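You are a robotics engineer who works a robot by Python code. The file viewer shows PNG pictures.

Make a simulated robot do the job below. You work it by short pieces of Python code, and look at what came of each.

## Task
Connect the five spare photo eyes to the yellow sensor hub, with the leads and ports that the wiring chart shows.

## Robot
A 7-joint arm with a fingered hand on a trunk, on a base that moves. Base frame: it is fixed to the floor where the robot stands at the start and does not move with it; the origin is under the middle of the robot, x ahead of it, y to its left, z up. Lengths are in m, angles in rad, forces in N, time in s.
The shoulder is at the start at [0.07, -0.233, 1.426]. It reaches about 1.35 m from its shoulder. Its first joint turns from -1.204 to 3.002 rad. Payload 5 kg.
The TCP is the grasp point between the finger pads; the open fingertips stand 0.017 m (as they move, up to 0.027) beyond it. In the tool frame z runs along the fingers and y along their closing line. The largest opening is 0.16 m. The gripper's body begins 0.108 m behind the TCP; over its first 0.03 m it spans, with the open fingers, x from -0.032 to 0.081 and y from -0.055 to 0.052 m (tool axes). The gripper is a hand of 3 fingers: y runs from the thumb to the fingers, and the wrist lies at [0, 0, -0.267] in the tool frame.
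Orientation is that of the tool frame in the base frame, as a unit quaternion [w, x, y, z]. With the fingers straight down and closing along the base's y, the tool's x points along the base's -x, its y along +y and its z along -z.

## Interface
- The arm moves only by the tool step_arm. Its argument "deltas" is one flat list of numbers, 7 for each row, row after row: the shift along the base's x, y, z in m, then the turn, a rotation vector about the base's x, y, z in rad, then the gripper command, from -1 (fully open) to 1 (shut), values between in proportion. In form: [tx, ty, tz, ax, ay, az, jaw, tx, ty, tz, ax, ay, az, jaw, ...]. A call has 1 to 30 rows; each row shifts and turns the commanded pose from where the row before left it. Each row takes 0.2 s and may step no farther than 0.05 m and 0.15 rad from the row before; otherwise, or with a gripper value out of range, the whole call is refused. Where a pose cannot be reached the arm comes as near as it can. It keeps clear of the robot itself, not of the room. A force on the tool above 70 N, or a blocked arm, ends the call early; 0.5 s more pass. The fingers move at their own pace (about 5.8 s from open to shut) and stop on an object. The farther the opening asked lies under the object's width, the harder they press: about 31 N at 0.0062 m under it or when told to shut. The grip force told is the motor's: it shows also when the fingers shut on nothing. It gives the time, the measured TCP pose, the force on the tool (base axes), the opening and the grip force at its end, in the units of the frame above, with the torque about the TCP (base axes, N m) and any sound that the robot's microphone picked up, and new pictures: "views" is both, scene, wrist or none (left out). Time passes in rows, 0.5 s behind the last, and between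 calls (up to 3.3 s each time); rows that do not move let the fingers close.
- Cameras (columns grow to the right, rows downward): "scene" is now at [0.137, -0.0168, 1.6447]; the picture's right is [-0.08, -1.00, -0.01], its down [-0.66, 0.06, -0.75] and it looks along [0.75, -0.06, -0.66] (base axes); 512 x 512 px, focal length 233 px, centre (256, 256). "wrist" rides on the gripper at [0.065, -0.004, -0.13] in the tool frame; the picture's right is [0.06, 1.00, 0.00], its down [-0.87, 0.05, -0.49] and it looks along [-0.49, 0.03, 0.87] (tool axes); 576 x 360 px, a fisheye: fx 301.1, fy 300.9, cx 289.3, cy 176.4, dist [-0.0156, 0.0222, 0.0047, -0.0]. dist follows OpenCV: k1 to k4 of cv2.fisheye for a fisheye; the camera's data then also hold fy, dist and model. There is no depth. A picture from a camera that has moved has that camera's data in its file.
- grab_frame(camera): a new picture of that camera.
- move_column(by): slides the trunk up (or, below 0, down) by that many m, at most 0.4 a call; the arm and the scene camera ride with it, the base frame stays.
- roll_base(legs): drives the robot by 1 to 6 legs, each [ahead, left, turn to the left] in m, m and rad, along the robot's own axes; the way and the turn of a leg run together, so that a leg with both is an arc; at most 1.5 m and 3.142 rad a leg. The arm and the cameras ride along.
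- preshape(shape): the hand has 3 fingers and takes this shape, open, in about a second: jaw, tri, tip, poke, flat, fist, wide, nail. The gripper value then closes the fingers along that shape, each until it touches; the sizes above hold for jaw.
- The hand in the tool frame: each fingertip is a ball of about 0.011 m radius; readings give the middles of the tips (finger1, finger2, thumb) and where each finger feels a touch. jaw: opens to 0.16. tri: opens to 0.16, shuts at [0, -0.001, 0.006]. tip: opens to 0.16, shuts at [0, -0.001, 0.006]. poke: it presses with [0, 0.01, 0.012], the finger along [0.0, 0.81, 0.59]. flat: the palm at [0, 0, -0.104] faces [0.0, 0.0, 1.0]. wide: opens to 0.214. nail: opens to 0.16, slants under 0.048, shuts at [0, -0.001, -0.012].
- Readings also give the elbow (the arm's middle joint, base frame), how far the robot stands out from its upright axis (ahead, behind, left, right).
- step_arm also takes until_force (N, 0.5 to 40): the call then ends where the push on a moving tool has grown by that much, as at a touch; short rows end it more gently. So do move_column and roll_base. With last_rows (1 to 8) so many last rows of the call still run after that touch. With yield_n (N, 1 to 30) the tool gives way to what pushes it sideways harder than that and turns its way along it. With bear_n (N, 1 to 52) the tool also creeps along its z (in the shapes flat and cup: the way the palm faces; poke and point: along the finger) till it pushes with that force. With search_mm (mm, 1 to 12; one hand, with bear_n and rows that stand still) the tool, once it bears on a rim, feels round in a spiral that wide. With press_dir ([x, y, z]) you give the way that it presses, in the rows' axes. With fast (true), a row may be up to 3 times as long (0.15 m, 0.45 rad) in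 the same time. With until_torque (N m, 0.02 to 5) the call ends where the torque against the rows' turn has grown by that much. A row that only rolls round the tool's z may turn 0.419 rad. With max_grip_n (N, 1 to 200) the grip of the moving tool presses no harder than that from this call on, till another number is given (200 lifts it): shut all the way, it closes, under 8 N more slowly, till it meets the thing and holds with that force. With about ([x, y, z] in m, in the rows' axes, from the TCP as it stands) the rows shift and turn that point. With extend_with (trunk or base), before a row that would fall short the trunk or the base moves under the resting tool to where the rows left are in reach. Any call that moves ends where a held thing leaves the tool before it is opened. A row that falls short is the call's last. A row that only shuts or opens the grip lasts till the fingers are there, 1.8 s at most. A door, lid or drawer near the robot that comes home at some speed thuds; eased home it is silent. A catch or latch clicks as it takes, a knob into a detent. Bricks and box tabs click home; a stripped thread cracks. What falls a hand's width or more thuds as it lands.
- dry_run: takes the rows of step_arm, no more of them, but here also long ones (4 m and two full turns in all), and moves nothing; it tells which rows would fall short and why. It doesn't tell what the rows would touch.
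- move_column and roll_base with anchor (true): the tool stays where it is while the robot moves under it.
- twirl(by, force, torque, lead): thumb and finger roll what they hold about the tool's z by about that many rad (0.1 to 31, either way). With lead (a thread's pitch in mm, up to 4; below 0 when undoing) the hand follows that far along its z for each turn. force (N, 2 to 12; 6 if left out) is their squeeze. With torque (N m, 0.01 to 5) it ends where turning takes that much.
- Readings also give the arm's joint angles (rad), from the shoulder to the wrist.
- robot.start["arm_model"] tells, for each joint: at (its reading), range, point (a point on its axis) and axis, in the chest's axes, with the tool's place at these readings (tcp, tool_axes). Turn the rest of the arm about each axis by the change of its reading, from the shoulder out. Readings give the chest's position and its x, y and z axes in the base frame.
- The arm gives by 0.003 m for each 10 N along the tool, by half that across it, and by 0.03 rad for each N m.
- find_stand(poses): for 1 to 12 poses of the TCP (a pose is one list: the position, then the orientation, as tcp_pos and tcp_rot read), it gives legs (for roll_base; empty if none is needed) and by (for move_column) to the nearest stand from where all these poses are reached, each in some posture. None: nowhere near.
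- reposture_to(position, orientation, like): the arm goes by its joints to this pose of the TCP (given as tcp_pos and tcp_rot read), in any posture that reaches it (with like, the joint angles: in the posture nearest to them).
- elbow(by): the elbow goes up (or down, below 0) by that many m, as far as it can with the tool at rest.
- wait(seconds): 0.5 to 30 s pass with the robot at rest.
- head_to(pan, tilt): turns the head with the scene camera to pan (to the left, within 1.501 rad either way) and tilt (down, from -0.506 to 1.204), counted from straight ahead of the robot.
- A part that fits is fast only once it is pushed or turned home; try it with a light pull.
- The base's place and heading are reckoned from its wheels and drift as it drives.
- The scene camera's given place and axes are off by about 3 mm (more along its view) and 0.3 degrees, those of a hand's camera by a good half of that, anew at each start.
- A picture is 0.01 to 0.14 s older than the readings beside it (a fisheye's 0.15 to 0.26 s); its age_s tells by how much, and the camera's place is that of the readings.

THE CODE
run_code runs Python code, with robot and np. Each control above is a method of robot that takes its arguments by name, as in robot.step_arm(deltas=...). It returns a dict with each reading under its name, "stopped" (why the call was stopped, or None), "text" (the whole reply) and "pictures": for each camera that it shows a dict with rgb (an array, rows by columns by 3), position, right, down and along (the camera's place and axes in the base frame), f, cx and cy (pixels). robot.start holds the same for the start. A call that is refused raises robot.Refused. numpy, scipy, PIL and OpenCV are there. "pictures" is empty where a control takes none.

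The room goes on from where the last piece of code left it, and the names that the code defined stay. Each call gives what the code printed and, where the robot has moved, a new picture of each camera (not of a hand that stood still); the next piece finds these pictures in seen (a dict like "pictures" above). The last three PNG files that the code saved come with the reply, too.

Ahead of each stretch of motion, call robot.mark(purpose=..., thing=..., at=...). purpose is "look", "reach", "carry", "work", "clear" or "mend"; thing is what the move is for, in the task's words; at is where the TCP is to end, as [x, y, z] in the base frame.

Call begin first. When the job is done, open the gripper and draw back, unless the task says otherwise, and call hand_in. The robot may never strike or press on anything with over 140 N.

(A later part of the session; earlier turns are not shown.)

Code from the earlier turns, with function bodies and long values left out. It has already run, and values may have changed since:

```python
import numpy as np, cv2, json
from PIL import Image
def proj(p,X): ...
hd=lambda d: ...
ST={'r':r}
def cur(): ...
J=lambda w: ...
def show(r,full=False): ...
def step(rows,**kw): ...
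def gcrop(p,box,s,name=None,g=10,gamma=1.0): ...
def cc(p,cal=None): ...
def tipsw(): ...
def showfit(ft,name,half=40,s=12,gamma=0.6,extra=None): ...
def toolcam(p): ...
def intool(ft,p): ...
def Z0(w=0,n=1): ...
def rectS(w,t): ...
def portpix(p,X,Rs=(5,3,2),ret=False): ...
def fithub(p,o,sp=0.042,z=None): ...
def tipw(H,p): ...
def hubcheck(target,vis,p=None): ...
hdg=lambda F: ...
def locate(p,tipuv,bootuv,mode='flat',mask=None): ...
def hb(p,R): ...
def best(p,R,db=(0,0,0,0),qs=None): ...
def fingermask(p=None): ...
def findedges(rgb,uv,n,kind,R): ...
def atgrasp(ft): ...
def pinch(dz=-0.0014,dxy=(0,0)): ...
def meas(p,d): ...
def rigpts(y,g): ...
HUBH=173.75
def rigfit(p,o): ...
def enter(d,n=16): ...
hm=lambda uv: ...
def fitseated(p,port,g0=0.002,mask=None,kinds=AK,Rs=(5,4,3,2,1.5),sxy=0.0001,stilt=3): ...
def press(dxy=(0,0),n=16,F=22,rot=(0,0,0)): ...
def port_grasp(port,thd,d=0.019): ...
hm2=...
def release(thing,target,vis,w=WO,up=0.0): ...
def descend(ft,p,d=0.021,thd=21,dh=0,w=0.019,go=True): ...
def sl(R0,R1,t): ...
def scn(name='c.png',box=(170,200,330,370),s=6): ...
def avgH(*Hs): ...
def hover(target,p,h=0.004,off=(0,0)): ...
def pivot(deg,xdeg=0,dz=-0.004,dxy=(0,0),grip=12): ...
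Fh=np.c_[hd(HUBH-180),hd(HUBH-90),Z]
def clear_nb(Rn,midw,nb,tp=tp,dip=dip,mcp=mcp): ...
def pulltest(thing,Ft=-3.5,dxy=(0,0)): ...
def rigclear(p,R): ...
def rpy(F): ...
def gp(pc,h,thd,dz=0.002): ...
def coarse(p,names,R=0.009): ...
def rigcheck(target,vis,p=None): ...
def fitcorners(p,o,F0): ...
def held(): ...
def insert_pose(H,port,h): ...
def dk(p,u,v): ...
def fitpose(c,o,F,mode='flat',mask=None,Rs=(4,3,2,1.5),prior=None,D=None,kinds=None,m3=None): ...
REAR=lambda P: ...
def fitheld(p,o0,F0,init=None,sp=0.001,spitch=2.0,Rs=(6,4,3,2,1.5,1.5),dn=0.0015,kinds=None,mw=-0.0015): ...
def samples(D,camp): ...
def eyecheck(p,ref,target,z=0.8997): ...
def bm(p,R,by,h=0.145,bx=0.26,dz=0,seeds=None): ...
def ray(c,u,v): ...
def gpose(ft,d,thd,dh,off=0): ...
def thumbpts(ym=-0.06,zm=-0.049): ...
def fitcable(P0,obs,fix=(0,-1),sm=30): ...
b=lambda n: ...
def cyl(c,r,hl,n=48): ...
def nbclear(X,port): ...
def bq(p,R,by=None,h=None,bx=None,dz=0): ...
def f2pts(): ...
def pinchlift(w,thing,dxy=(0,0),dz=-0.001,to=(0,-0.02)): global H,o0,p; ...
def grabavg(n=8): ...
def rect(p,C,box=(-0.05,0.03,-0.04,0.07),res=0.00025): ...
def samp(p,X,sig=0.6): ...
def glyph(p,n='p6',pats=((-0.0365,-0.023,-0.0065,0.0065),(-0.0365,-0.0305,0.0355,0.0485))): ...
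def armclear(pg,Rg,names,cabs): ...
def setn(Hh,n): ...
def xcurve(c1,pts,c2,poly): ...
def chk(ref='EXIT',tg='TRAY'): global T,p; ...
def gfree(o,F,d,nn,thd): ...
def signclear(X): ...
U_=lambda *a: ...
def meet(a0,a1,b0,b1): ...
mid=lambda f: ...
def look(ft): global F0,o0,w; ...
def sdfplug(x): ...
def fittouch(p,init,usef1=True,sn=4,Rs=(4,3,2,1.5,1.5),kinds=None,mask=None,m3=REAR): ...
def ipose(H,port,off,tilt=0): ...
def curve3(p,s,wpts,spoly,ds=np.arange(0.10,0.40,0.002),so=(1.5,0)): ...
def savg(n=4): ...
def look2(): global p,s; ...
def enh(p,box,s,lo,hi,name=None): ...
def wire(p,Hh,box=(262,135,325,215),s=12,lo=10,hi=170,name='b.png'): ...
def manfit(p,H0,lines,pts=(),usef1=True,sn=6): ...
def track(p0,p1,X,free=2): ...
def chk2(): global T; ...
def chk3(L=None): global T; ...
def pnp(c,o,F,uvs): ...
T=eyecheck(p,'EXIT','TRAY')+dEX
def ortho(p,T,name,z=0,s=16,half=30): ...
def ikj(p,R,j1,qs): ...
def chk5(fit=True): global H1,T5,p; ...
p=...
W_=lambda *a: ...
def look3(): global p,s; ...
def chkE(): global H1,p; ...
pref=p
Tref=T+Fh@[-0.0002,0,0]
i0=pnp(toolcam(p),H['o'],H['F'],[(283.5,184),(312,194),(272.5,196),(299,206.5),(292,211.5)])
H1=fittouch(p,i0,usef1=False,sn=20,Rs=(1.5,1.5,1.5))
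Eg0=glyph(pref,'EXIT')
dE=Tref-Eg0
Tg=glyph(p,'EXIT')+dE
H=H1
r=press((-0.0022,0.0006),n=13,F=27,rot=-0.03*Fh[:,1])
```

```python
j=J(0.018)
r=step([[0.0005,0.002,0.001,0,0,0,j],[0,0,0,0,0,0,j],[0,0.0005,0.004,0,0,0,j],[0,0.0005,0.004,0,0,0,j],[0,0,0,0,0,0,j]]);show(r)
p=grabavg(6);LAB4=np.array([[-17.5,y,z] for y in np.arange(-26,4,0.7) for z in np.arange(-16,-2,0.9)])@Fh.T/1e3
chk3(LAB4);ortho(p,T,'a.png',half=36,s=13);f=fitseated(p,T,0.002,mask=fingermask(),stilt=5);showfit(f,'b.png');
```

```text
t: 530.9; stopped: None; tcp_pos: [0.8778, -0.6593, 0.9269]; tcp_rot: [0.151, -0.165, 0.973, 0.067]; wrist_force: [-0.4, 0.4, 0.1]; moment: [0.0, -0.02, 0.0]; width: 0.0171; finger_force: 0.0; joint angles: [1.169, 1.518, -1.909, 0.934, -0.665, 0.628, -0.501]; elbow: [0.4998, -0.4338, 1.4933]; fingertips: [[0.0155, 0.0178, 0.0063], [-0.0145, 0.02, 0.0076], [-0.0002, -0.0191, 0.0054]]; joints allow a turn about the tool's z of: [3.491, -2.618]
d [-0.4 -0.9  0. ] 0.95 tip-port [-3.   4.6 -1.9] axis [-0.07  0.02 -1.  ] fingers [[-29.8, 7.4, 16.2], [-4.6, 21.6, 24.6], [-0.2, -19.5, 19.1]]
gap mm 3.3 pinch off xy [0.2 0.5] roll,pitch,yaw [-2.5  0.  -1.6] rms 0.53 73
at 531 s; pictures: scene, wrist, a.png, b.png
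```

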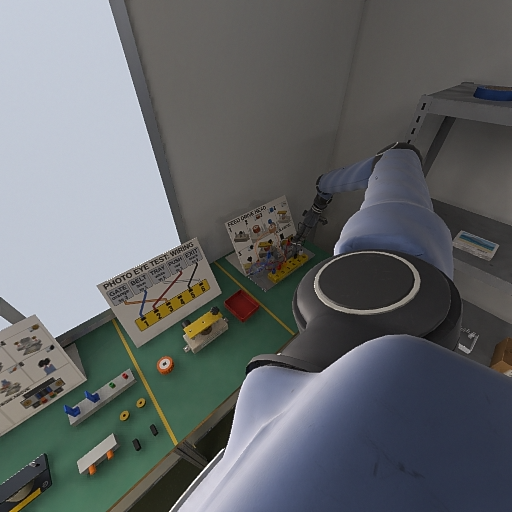

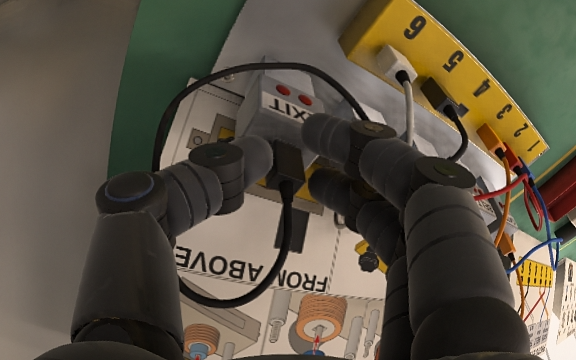

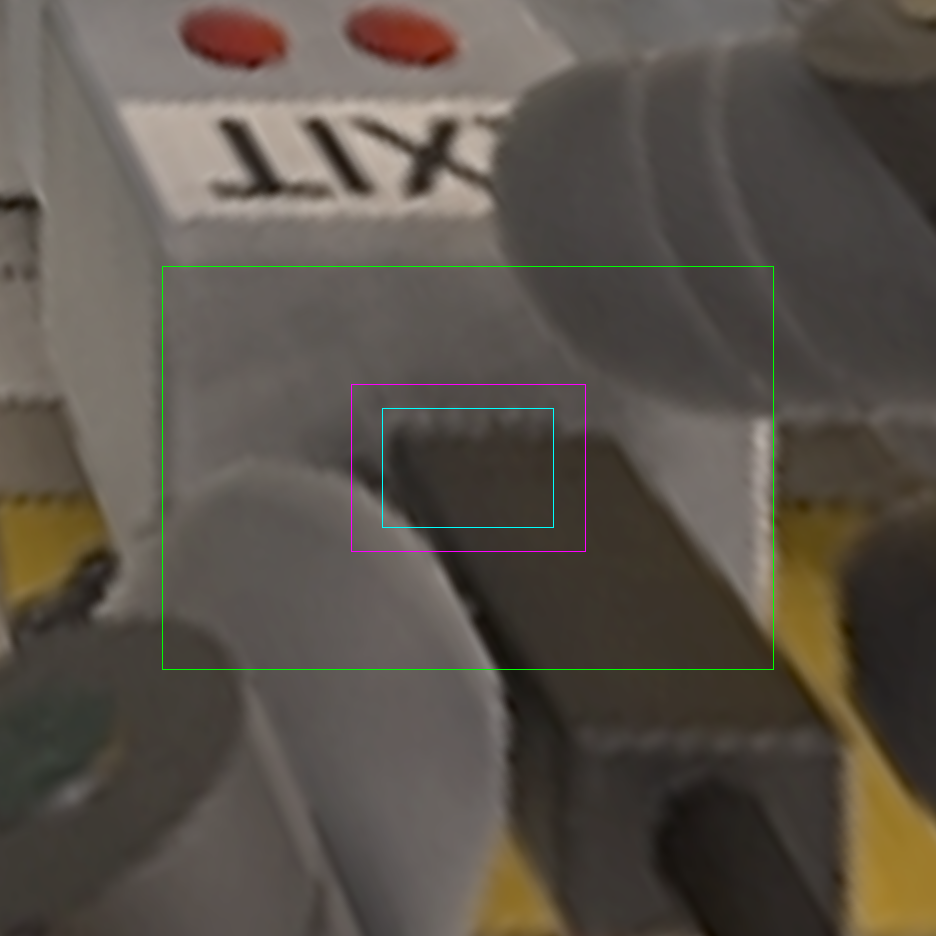

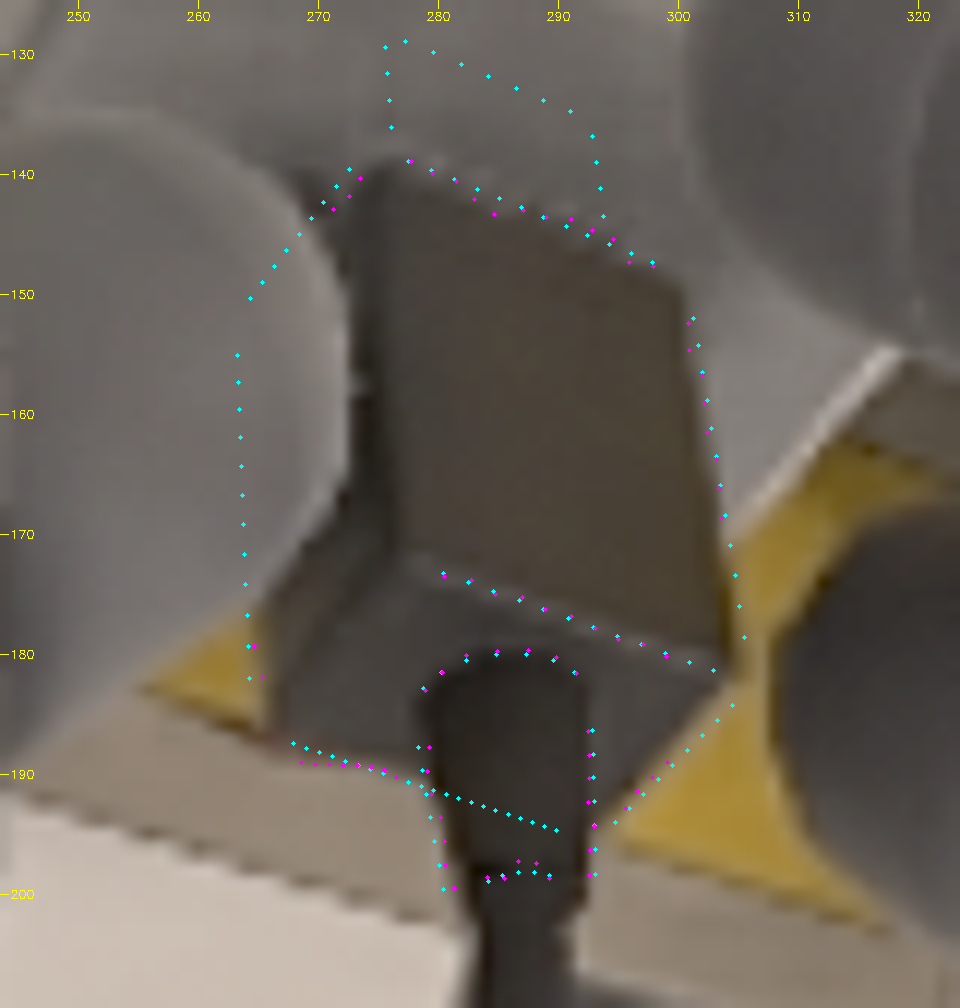

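```python
dd=Fh@[0.0037,-0.0036,0.0015]
r=step([[*(dd/2),0,0,0,j]]*2+[[0,0,0,0,0,0,1]]*2,max_grip_n=200);show(r)
p=grabavg(3);LAB5=np.array([[-17.5,y,z] for y in np.arange(-26,10,0.7) for z in np.arange(-16,-6,0.9)])@Fh.T/1e3;chk3(LAB5)
r=step(Z0(0,3),bear_n=18,search_mm=1.5,press_dir=[0,0,-1]);show(r)
p=grabavg(3);chk3(LAB5);f=fitseated(p,T,0.001,mask=hm2,stilt=5);showfit(f,'b.png');gcrop(p,(160,20,440,300),4,'c.png',g=20,gamma=0.7);
```

```text
t: 533.0; stopped: None; tcp_pos: [0.8812, -0.6645, 0.9277]; tcp_rot: [0.151, -0.165, 0.973, 0.067]; wrist_force: [1.2, -1.7, -0.1]; moment: [-0.04, 0.02, 0.05]; width: 0.0064; finger_force: 31.3; joint angles: [1.169, 1.508, -1.909, 0.913, -0.67, 0.641, -0.51]; elbow: [0.5071, -0.4294, 1.4914]; mean force: [1.71, -1.37, -0.29]; fingertips: [[0.015, -0.0013, 0.0007], [-0.0145, 0.02, 0.0076], [0.0001, -0.0104, 0.0024]]; touch: [None, [-0.0121, 0.0145, 0.0048], [-0.0006, -0.0036, 0.0036]]; joints allow a turn about the tool's z of: [3.665, -2.618]
d [-0.5 -0.2  0.1] 0.95 tip-port [ 0.8  0.7 -1.9] axis [-0.07  0.02 -1.  ] fingers [[-18.2, -16.1, 20.9], [-0.4, 16.1, 25.4], [-0.9, -18.0, 23.2]]
t: 550.8; stopped: stopped in row 3: it sank and bears again, or is held from two sides; the commanded pose is now the measured one; tcp_pos: [0.8805, -0.666, 0.9243]; tcp_rot: [0.167, -0.159, 0.969, 0.085]; wrist_force: [-0.4, 0.7, 4.6]; moment: [0.0, 0.03, 0.04]; width: 0.006; finger_force: 30.8; joint angles: [1.086, 1.492, -1.871, 0.866, -0.604, 0.724, -0.473]; elbow: [0.5122, -0.4299, 1.4829]; mean force: [0.07, -1.29, 6.18]; fingertips: [[0.0145, -0.0036, 0.0013], [-0.015, 0.0198, 0.005], [0.0001, -0.0106, 0.004]]; touch: [None, [-0.0118, 0.0124, 0.0044], [-0.0009, -0.0044, 0.0041]]; joints allow a turn about the tool's z of: [4.363, -2.793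]; the tool went since the first touch: [0.0, -0.0026, -0.0038]; heard: snap; stopped in row 3: it sank and bears again, or is held from two sides; the commanded pose is now the measured one
d [-1.  -0.3 -0.3] 0.77 tip-port [ 1.9 -0.9 -5.5] axis [-0.05  0.07 -1.  ] fingers [[-16.6, -18.9, 16.6], [-0.5, 14.0, 26.1], [-0.4, -19.1, 18.4]]
gap mm 1.1 pinch off xy [-0.1 -1.1] roll,pitch,yaw [2.9 0.1 2.9] rms 0.5 43
at 551 s; pictures: scene, wrist, b.png, c.png
```

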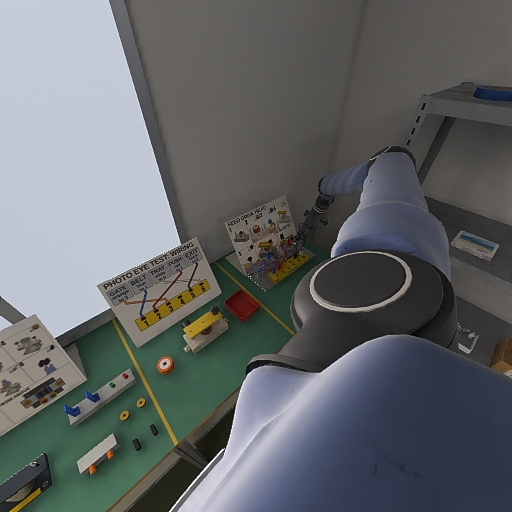

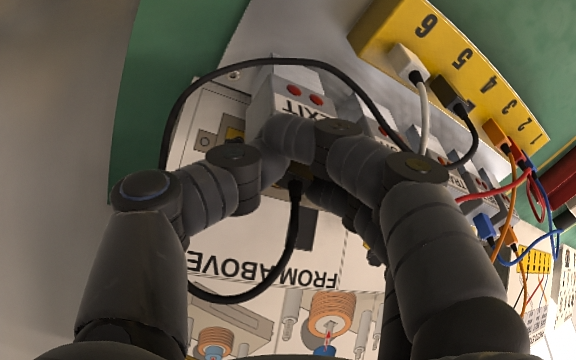

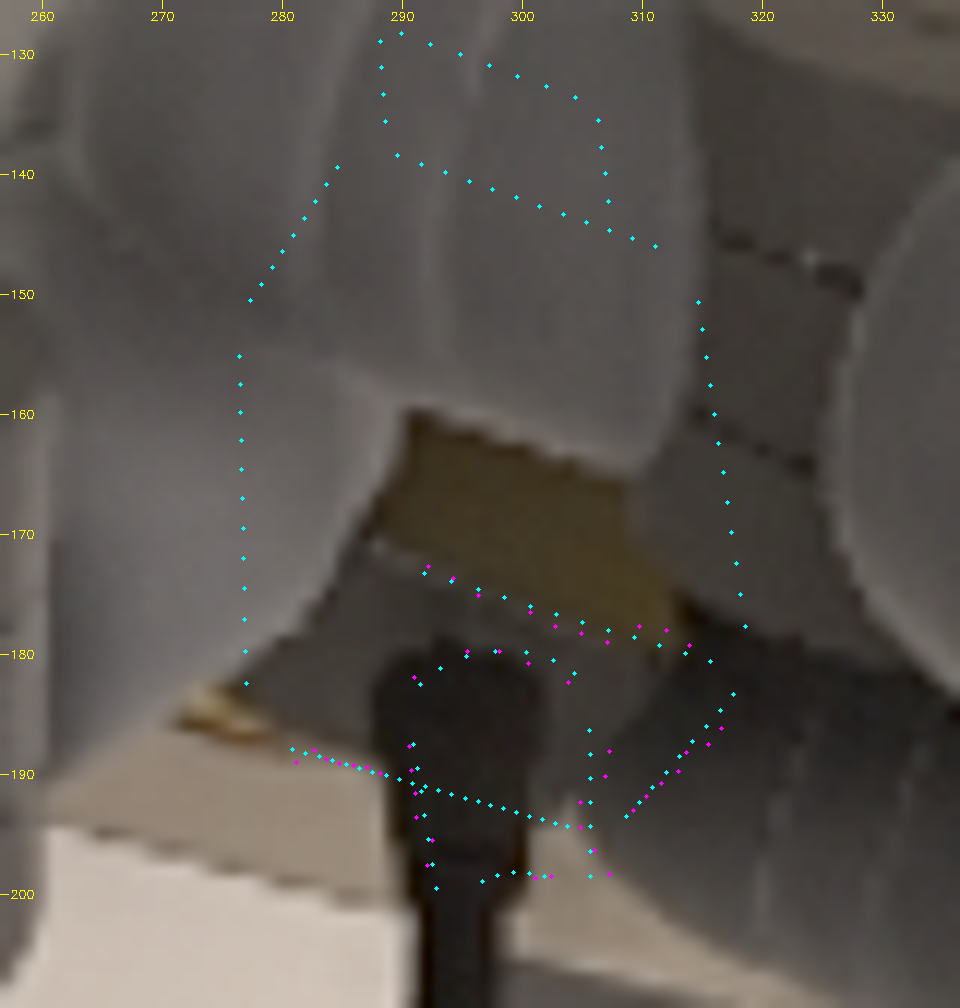

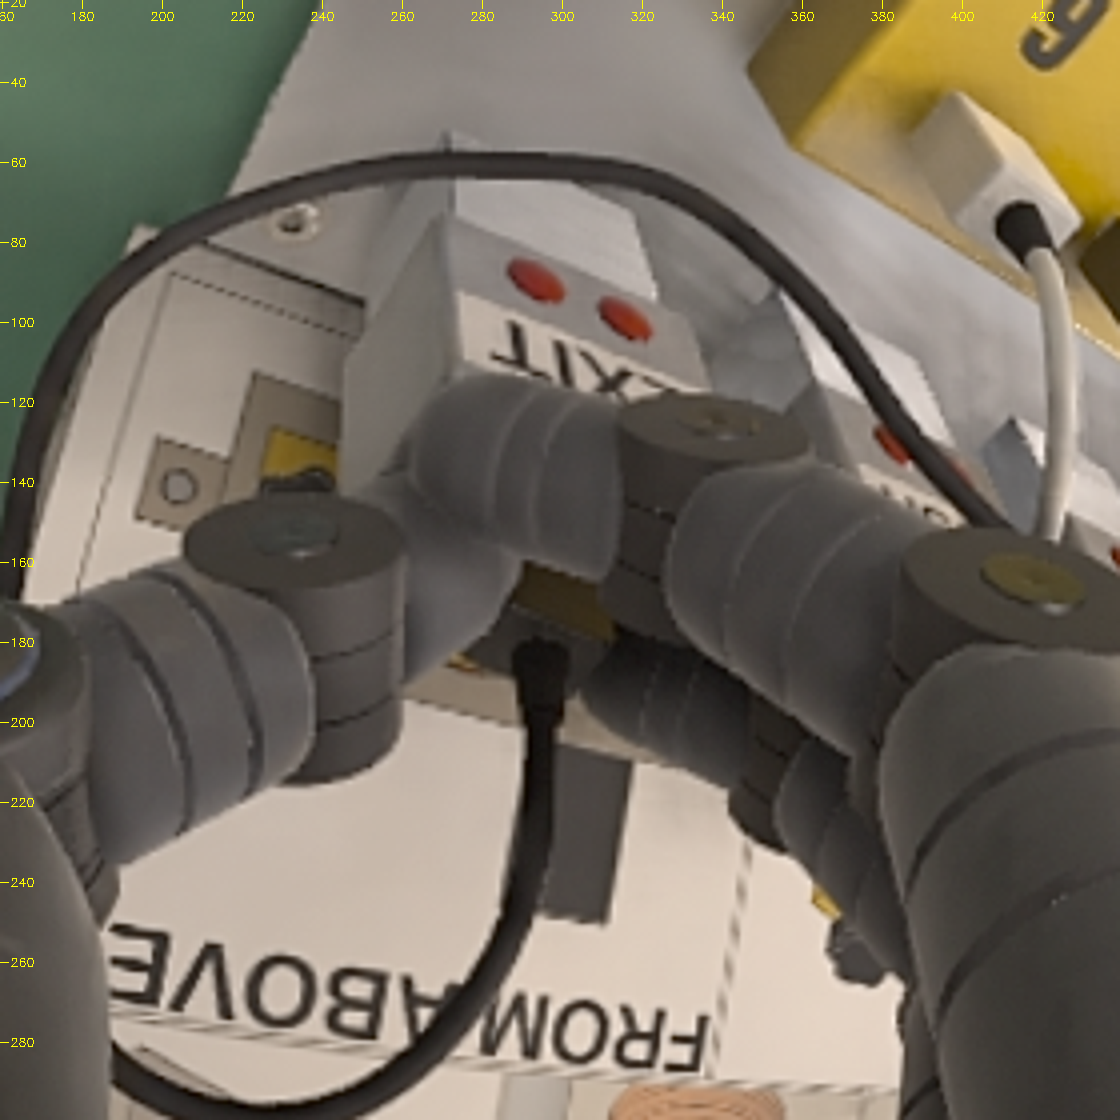

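```python
robot.mark(purpose='work',thing='black lead, plug in the EXIT eye',at=(cur()[0]+[0,0,0.002]).tolist())
z0=cur()[0][2];r=step([[0,0.0004,0.002,0,0,0,1]]*2);show(r)
if r['wrist_force'][2]>-2.3: r=step([[0,0,0.0012,0,0,0,1]]);show(r)
ok=r['wrist_force'][2]<-2.3 and r['tcp_pos'][2]-z0<0.004;print(ok)
if ok:
    robot.mark(purpose='clear',thing='black lead, plug in the EXIT eye',at=(cur()[0]+[-0.02,0.003,0.03]).tolist())
    j=J(0.021);r=step([[0,0,-0.0015,0,0,0,1],[0,0.002,0,0,0,0,j],[0,0,0,0,0,0,j],[-0.003,0,0.005,0,0,0,j],[-0.005,0,0.008,0,0,0,j],[0,0,0,0,0,0,j]]);show(r)
    p=grabavg(8);chk3(LAB4);ortho(p,T,'a.png',half=36,s=13);f=fitseated(p,T,0.001,mask=fingermask(),stilt=5);showfit(f,'b.png');gcrop(p,(0,0,576,360),2,'c.png',g=50,gamma=0.7)
```

```text
t: 551.7; stopped: None; tcp_pos: [0.8798, -0.6661, 0.9237]; tcp_rot: [0.167, -0.158, 0.97, 0.083]; wrist_force: [-0.7, 0.9, -0.1]; moment: [-0.06, 0.08, 0.01]; width: 0.0049; finger_force: 14.3; joint angles: [1.093, 1.499, -1.868, 0.878, -0.613, 0.712, -0.476]; elbow: [0.5114, -0.4303, 1.4844]; fingertips: [[0.0146, -0.0015, 0.0027], [-0.0153, 0.0202, 0.0059], [0.0007, -0.0124, 0.0043]]; touch: [None, [-0.0118, 0.0137, 0.0054], [-0.0003, -0.0043, 0.0056]]; joints allow a turn about the tool's z of: [3.665, -2.618]
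t: 553.1; stopped: None; tcp_pos: [0.8816, -0.6677, 0.9271]; tcp_rot: [0.166, -0.158, 0.97, 0.083]; wrist_force: [-1.2, 1.5, -0.8]; moment: [-0.13, 0.08, 0.05]; width: 0.0044; finger_force: 14.3; joint angles: [1.101, 1.501, -1.866, 0.88, -0.627, 0.709, -0.485]; elbow: [0.5108, -0.431, 1.488]; fingertips: [[0.0147, 0.0006, 0.0023], [-0.0155, 0.0188, 0.006], [-0.0001, -0.0127, 0.0051]]; touch: [None, [-0.012, 0.0118, 0.0053], [-0.0024, -0.0049, 0.0054]]; joints allow a turn about the tool's z of: [3.665, -2.618]
False
at 553 s; pictures: scene, wrist
```

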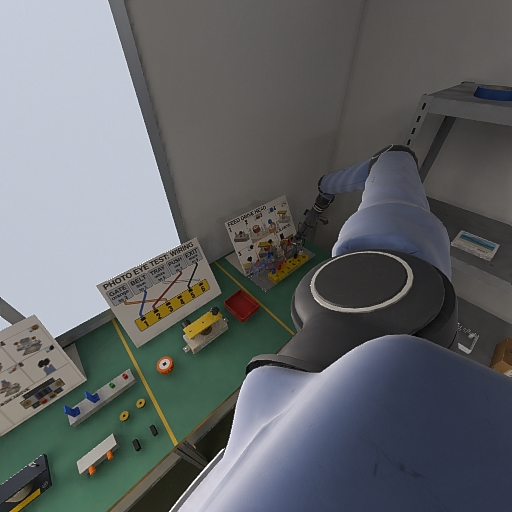

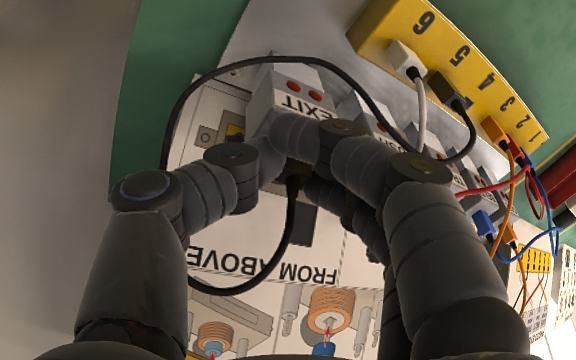

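```python
pold=p;p=grabavg(8);chk3(LAB5)
a=gcrop(pold,(240,70,340,210),6,gamma=0.55);b=gcrop(p,(240,70,340,210),6,gamma=0.55);Image.fromarray(np.concatenate([a,b],1)).save('a.png')
for q in (pold,p):
    d,cq=track(pref,q,Tref+LAB5,3);Tq=Tref+d
    print([np.round(proj(cc(q),Tq+[0,0,0.0258+g]+0.0038*hd(HUBH+25)),1).tolist() for g in (0,0.002,0.004)])
```

```text
d [ 0.   0.1 -1. ] 0.97 tip-port [ 2.9 -0.2 -2.8] axis [-0.05  0.06 -1.  ] fingers [[-18.1, -17.1, 19.7], [1.0, 11.4, 28.7], [1.2, -22.7, 20.8]]
[[301.0, 178.9], [301.4, 182.0], [301.9, 185.2]]
[[300.2, 173.1], [300.7, 176.1], [301.1, 179.2]]
at 553 s; pictures: a.png
```

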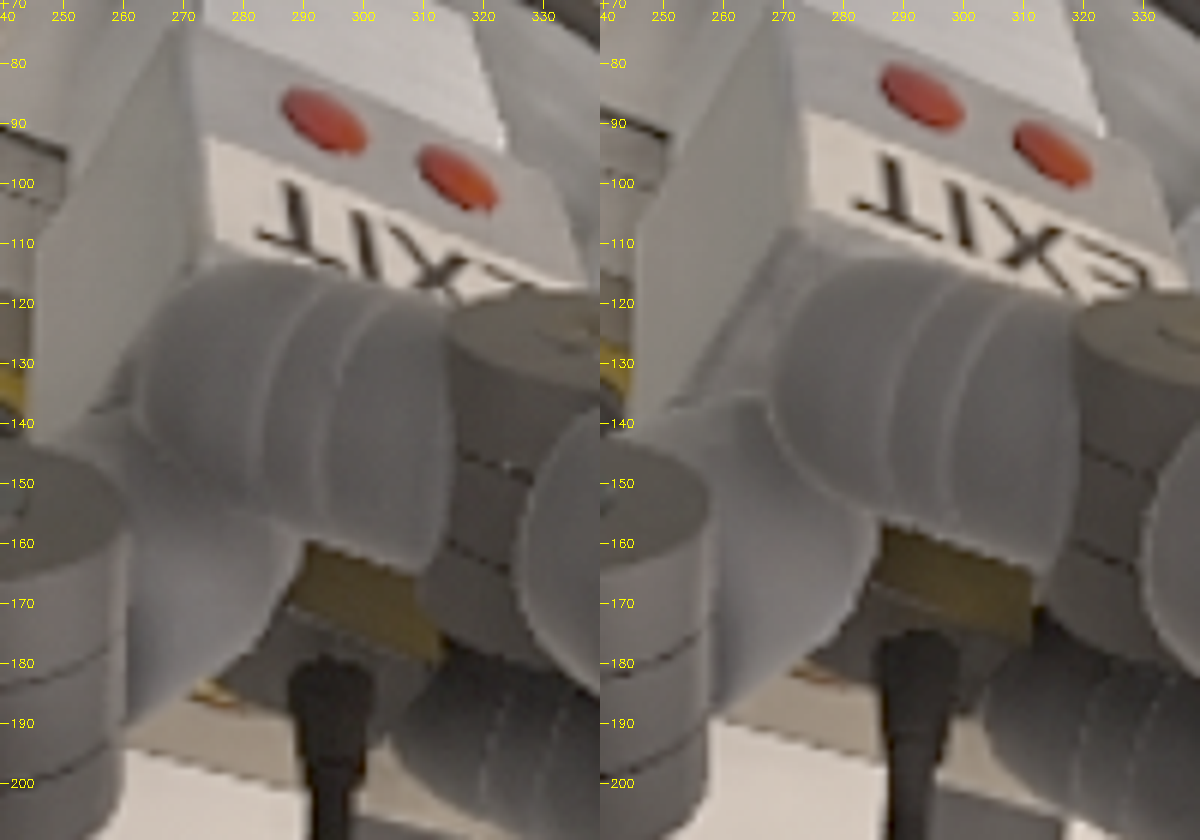

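```python
j=J(0.018);ab=cur()[1]@np.array([-0.008,0.004,0.005])
r=step([[0,0.003,0,0,0,0,j],[0,0.002,-0.001,*(-0.05*Fh[:,0]),j],[0,0.001,-0.003,*(-0.05*Fh[:,0]),j],[0,0,0,0,0,0,j]],about=ab.tolist());show(r)
p=grabavg(8);chk3(LAB4);ortho(p,T,'a.png',half=36,s=13);f=fitseated(p,T,0.001,mask=fingermask(),stilt=5);showfit(f,'b.png');
```

```text
t: 554.9; stopped: None; tcp_pos: [0.8805, -0.6599, 0.9243]; tcp_rot: [0.153, -0.167, 0.973, 0.036]; wrist_force: [-0.2, 0.6, -0.4]; moment: [-0.02, 0.0, -0.01]; width: 0.0179; finger_force: 0.1; joint angles: [1.117, 1.543, -1.843, 0.998, -0.634, 0.532, -0.485]; elbow: [0.4919, -0.436, 1.5005]; fingertips: [[0.0153, 0.0188, 0.0065], [-0.0153, 0.0204, 0.0076], [-0.0002, -0.0212, 0.0051]]; joints allow a turn about the tool's z of: [3.491, -2.443]
d [-2.1 -0.6 -2. ] 0.95 tip-port [ 1.3  3.2 -4.4] axis [-0.05 -0.04 -1.  ] fingers [[-25.2, 7.5, 14.5], [0.6, 21.7, 23.0], [5.1, -22.3, 19.9]]
gap mm 2.9 pinch off xy [ 0.1 -0.4] roll,pitch,yaw [1.9 0.1 0.3] rms 0.65 76
at 555 s; pictures: scene, wrist, a.png, b.png
```

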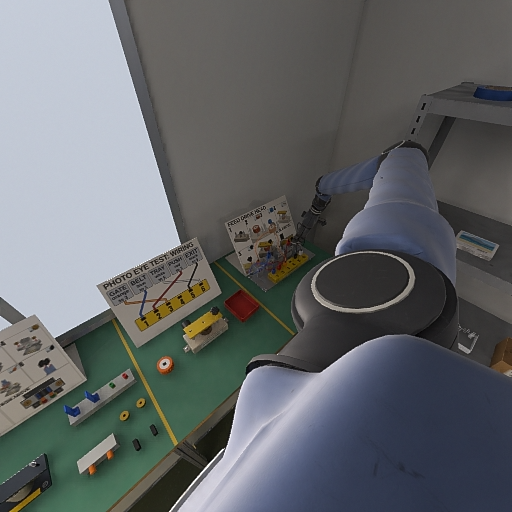

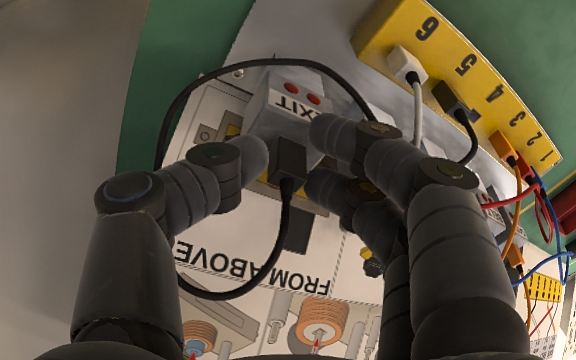

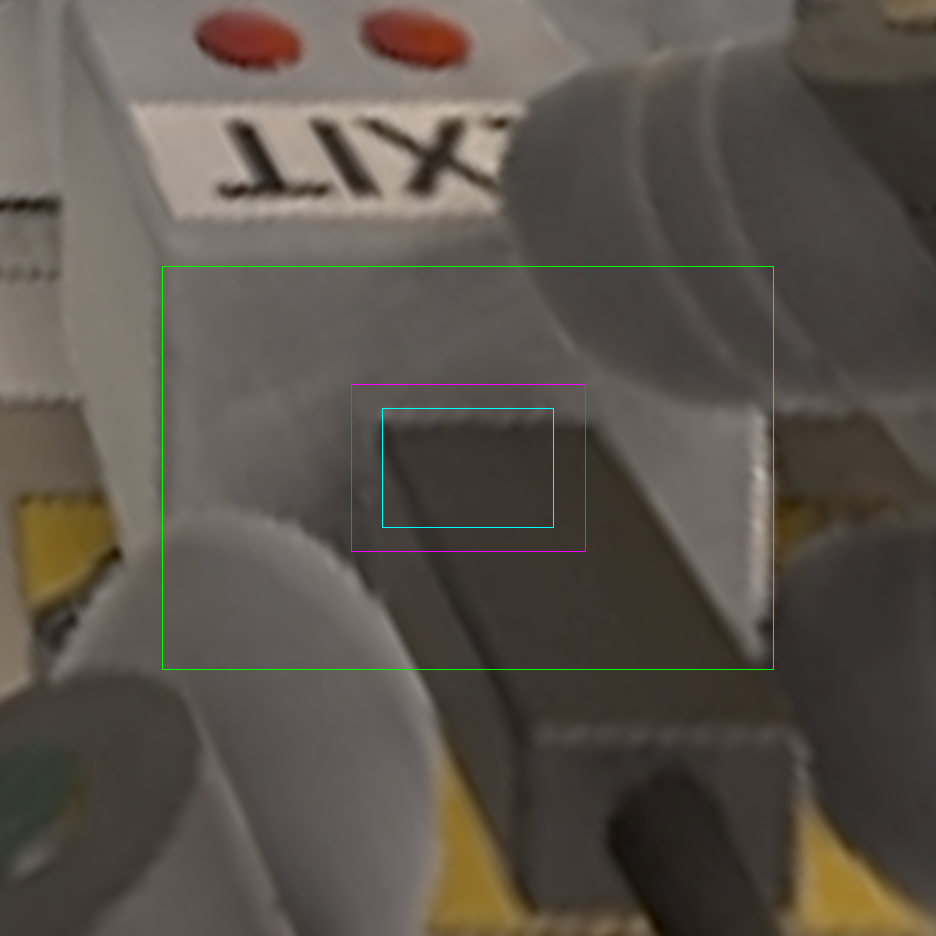

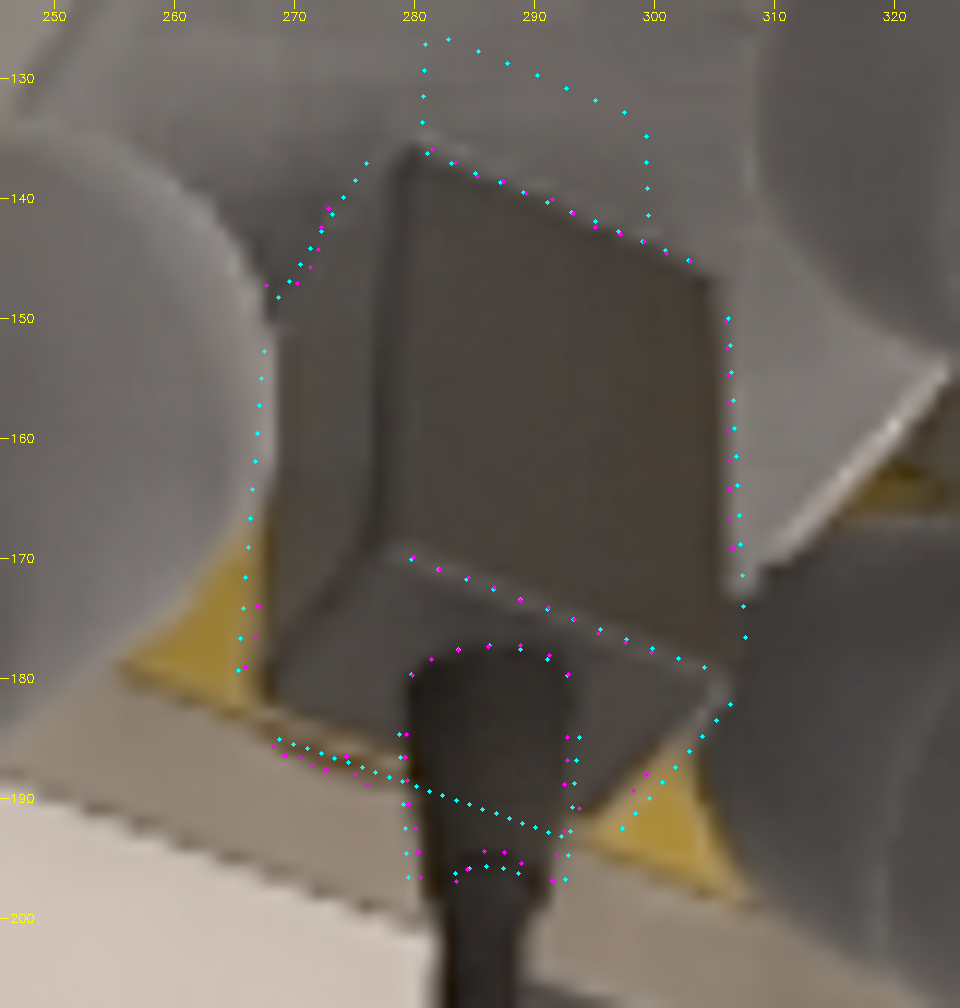

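```python
dd=Fh@[-0.0005,-0.0043,-0.0005]
r=step([[*(dd/2),0,0,0,j]]*2+[[0,0,0,0,0,0,1]]*2,max_grip_n=200);show(r)
def bootv(name):
    global p
    p=grabavg(5);chk3(LAB5);c=cc(p);im=gcrop(p,(260,150,330,215),12,gamma=0.5)
    for g,col in ((0,(0,255,0)),(0.003,(255,0,255))):
        for k in range(24):
            uv=proj(c,T+[0,0,0.0258+g]+0.0038*hd(15*k));cv2.circle(im,tuple(int(x) for x in (uv-[260,150]+.5)*12),2,col,-1)
    Image.fromarray(im).save(name)
bootv('a.png')
r=press((0,0),n=12,F=18);bootv('b.png')
```

```text
t: 557.0; stopped: None; tcp_pos: [0.8806, -0.6637, 0.9227]; tcp_rot: [0.153, -0.167, 0.973, 0.035]; wrist_force: [1.6, -1.5, -0.2]; moment: [-0.03, -0.03, -0.03]; width: 0.0053; finger_force: 28.4; joint angles: [1.114, 1.539, -1.845, 0.988, -0.63, 0.539, -0.489]; elbow: [0.4928, -0.4338, 1.4986]; mean force: [1.21, -1.13, -0.14]; fingertips: [[0.0152, 0.001, 0.0023], [-0.0153, 0.0204, 0.0076], [-0.0002, -0.0109, 0.0039]]; touch: [None, [-0.0119, 0.0141, 0.0056], [-0.0017, -0.0025, 0.0042]]; joints allow a turn about the tool's z of: [3.491, -2.443]
d [-0.7 -1.2 -2.8] 0.56 tip-port [ 0.1 -1.4 -4.6] axis [-0.05 -0.04 -1.  ] fingers [[-19.5, -12.4, 17.3], [-0.4, 18.4, 22.1], [-0.7, -16.5, 20.4]]
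t: 559.7; stopped: stopped in row 11: the force on the tool changed by as much as was asked; the commanded pose now lies on the row's line, as far along as the tool got; tcp_pos: [0.8802, -0.6649, 0.9209]; tcp_rot: [0.156, -0.168, 0.973, 0.037]; wrist_force: [0.3, -0.8, 2.4]; moment: [0.02, -0.02, 0.03]; width: 0.0047; finger_force: 30.8; joint angles: [1.098, 1.532, -1.843, 0.976, -0.607, 0.555, -0.48]; elbow: [0.4933, -0.4375, 1.495]; fingertips: [[0.0149, -0.0006, 0.0023], [-0.0151, 0.0202, 0.0072], [-0.0005, -0.0085, 0.0031]]; touch: [None, [-0.0119, 0.0152, 0.0058], [-0.0003, -0.0015, 0.004]]; joints allow a turn about the tool's z of: [3.491, -2.618]; stopped in row 11: the force on the tool changed by as much as was asked; the commanded pose now lies on the row's line, as far along as the tool got
d [ 0.1  0.4 -1.4] 0.47 tip-port [ 1.3 -2.1 -7.6] axis [-0.04 -0.03 -1.  ] fingers [[-19.4, -16.6, 14.2], [-1.5, 15.2, 19.4], [-2.6, -17.2, 18.1]]
at 560 s; pictures: scene, wrist, a.png, b.png
```

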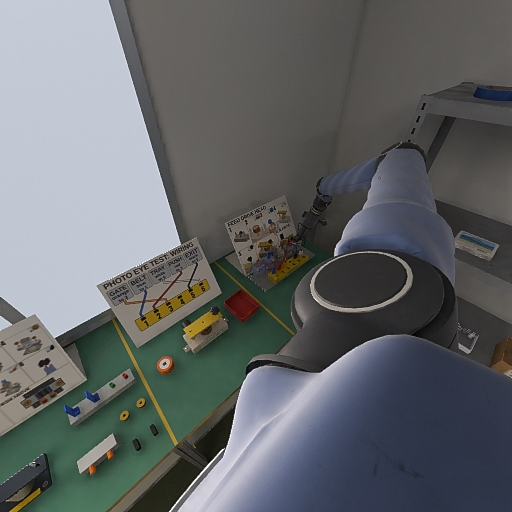

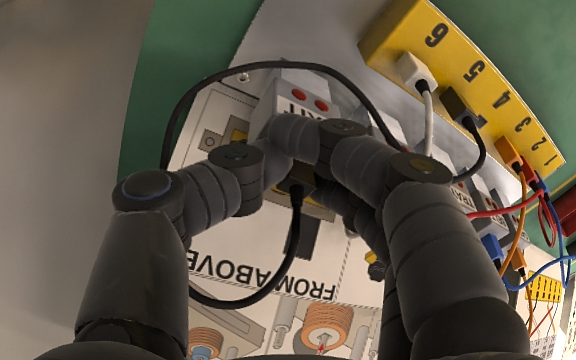

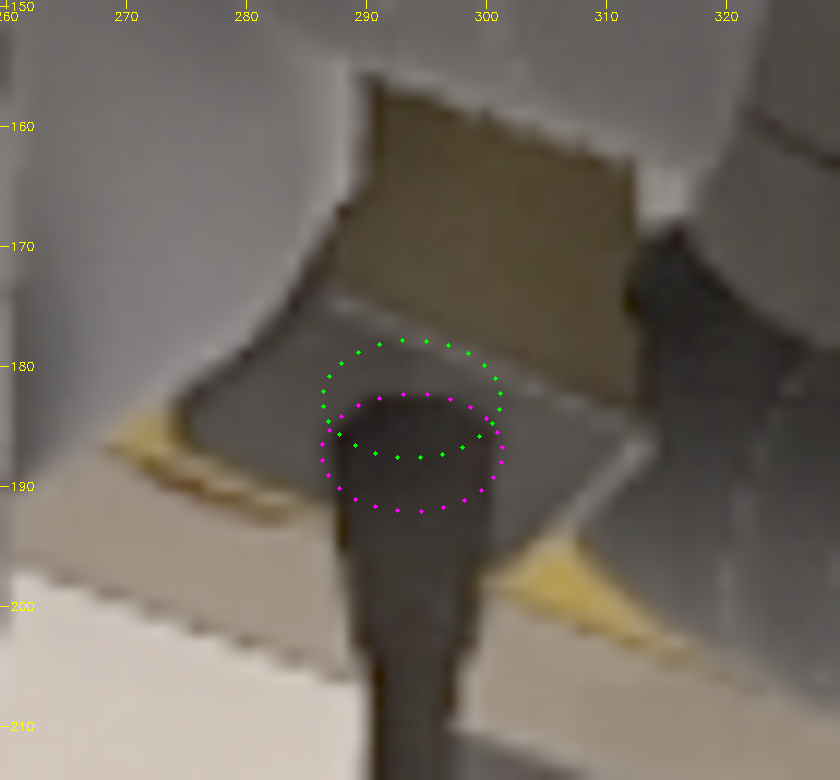

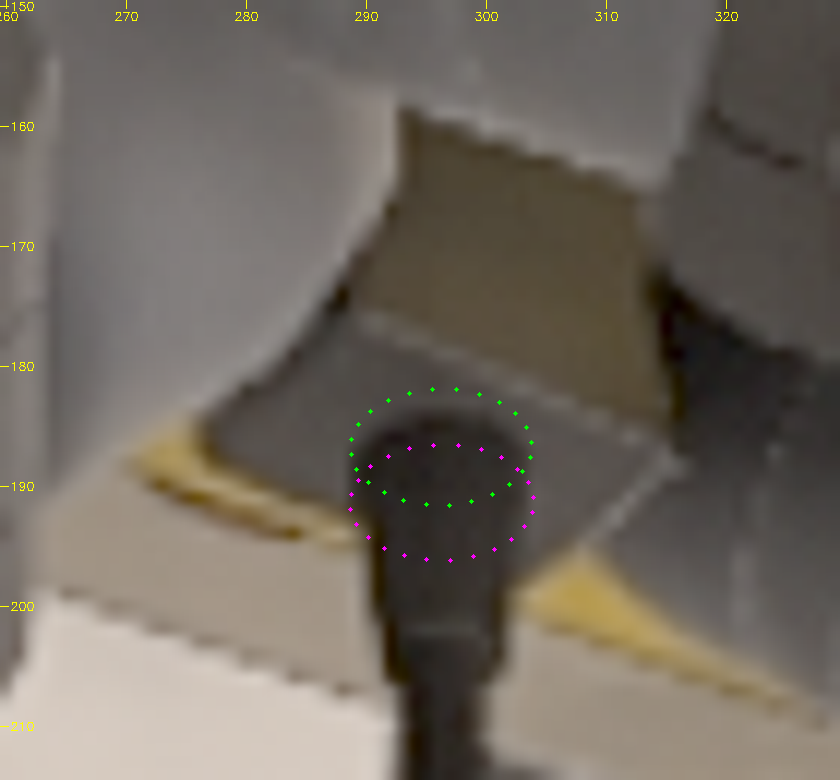

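```python
pA=p;TA=T.copy()
LAB6=np.array([[-17.5,y,z] for y in np.arange(-27,16,0.8) for z in np.arange(-30,-12,0.9)])@Fh.T/1e3
def boot2(name,ref=None):
    global p,T
    p=grabavg(5);d,cq=track(pA,p,TA+LAB6,3);T=TA+d;c=cc(p);im=gcrop(p,(260,150,330,215),12,gamma=0.5);print(d,cq,(1e3*(tipsw()-T)@Fh).round(1).tolist())
    for g,col in ((0,(0,255,0)),(0.003,(255,0,255))):
        for k in range(24):
            uv=proj(c,T+[0,0,0.0258+g]+0.0038*hd(15*k));cv2.circle(im,tuple(int(x) for x in (uv-[260,150]+.5)*12),2,col,-1)
    Image.fromarray(im).save(name)
print(pulltest('black lead, plug in the EXIT eye',Ft=-3.2));show(ST['r']);boot2('a.png')
```

```text
[1.3, -2.8, 0.5] 0.0001 None
[2.4, -3.3, -1.1] 0.0004 None
[-0.1, -1.2, -5.8] 0.0014 None
True
t: 561.0; stopped: None; tcp_pos: [0.8819, -0.6635, 0.9223]; tcp_rot: [0.151, -0.168, 0.974, 0.033]; wrist_force: [-0.1, -1.2, -5.8]; moment: [-0.16, 0.08, 0.02]; width: 0.004; finger_force: 30.7; joint angles: [1.11, 1.541, -1.834, 0.995, -0.637, 0.529, -0.494]; elbow: [0.4912, -0.4367, 1.4986]; fingertips: [[0.0149, -0.0006, 0.0023], [-0.0151, 0.0202, 0.0072], [-0.0001, -0.0094, 0.0027]]; touch: [None, [-0.0125, 0.0155, 0.0058], [-0.0009, -0.0034, 0.0036]]; joints allow a turn about the tool's z of: [3.491, -2.443]
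[-0.0004 -0.0004  0.0008] 0.9724889111643382 [[-17.5, -14.6, 15.0], [0.4, 17.2, 19.7], [-0.7, -16.3, 19.0]]
at 561 s; pictures: scene, wrist, a.png
```

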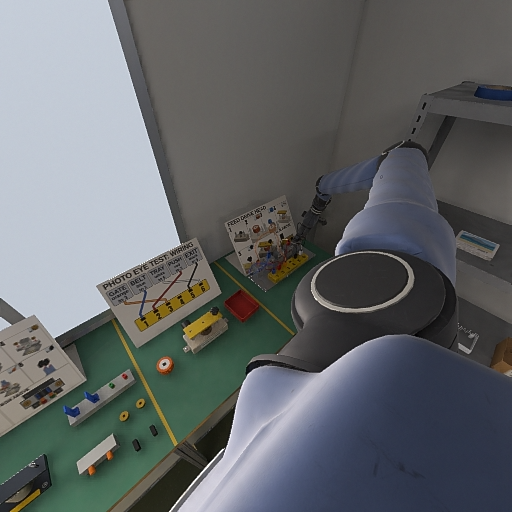

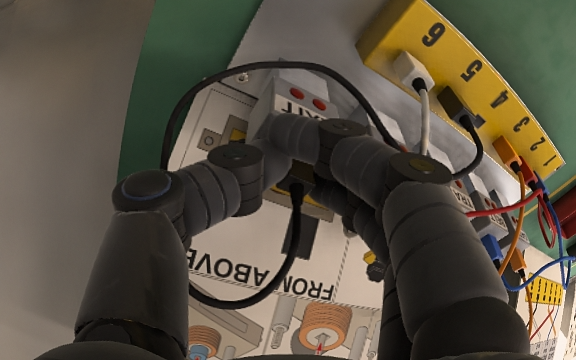

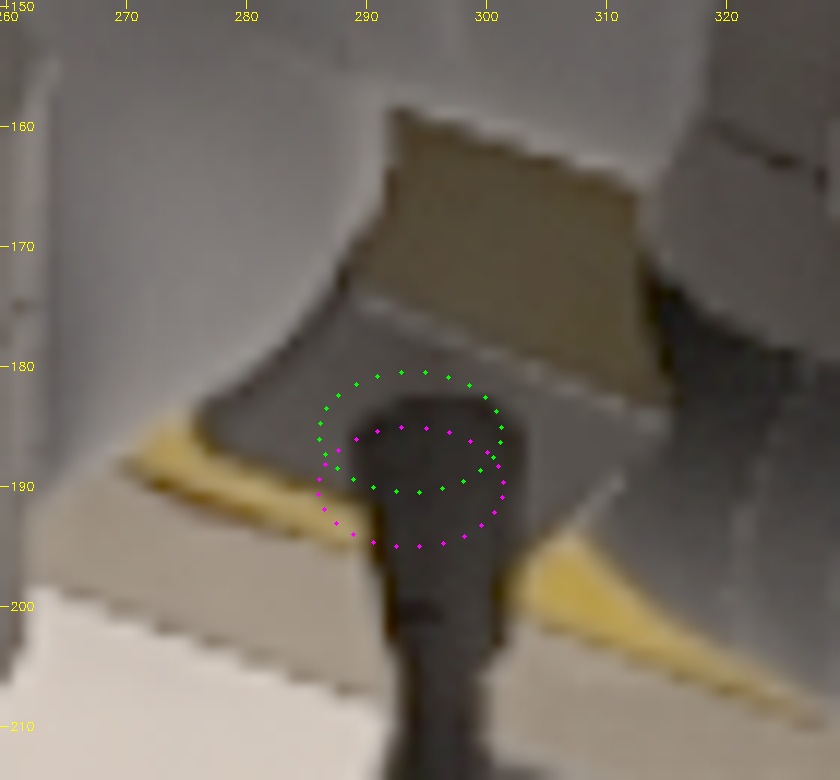

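```python
r=step([[-0.0005,-0.0006,-0.003,0,0,0,1]]+[[0,0,-0.0015,0,0,0,1]]*10,until_force=24);show(r)
robot.mark(purpose='clear',thing='black lead, plug in the EXIT eye',at=(cur()[0]+[-0.012,0.004,0.02]).tolist())
j=J(0.021);r=step([[0,0.001,0.0005,0,0,0,j],[0,0.002,0.001,0,0,0,j],[0,0,0,0,0,0,j],[-0.004,0,0.007,0,0,0,j],[-0.008,0,0.012,0,0,0,j],[0,0,0,0,0,0,j]]);show(r)
p=grabavg(8);chk3(LAB4);ortho(p,T,'a.png',half=36,s=13);f=fitseated(p,T,0.001,mask=fingermask(),stilt=5);showfit(f,'b.png');gcrop(p,(0,0,576,360),2,'c.png',g=50,gamma=0.7);
```

```text
t: 563.9; stopped: stopped in row 11: the force on the tool changed by as much as was asked; the commanded pose now lies on the row's line, as far along as the tool got; tcp_pos: [0.8812, -0.6658, 0.9211]; tcp_rot: [0.158, -0.168, 0.972, 0.039]; wrist_force: [-0.4, 0.1, 3.5]; moment: [0.04, 0.0, -0.03]; width: 0.0054; finger_force: 30.9; joint angles: [1.084, 1.531, -1.833, 0.97, -0.602, 0.562, -0.48]; elbow: [0.4952, -0.4364, 1.4939]; fingertips: [[0.0148, -0.0001, 0.0003], [-0.0151, 0.022, 0.0074], [0.0001, -0.0091, 0.0039]]; touch: [None, [-0.0125, 0.0148, 0.0052], [0.0002, -0.0018, 0.0039]]; joints allow a turn about the tool's z of: [3.491, -2.618]; stopped in row 11: the force on the tool changed by as much as was asked; the commanded pose now lies on the row's line, as far along as the tool got
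t: 565.5; stopped: None; tcp_pos: [0.8673, -0.6628, 0.9402]; tcp_rot: [0.154, -0.168, 0.973, 0.036]; wrist_force: [-0.4, -1.0, -0.4]; moment: [-0.01, -0.01, -0.02]; width: 0.0211; finger_force: 0.1; joint angles: [1.107, 1.581, -1.803, 1.037, -0.661, 0.518, -0.508]; elbow: [0.4729, -0.4402, 1.5085]; fingertips: [[0.0149, 0.0205, 0.0061], [-0.0151, 0.0211, 0.006], [-0.0003, -0.0225, 0.0046]]; joints allow a turn about the tool's z of: [3.491, -2.443]
d [ 0.  -1.6  0.1] 0.97 tip-port [-10.6   0.4   9. ] axis [-0.04 -0.04 -1.  ] fingers [[-40.8, 5.6, 28.8], [-15.4, 18.4, 38.2], [-9.3, -27.1, 34.1]]
gap mm 0.5 pinch off xy [-0.3 -0.3] roll,pitch,yaw [-3.8  1.5  1. ] rms 0.66 83
at 565 s; pictures: scene, wrist, a.png, b.png, c.png
```

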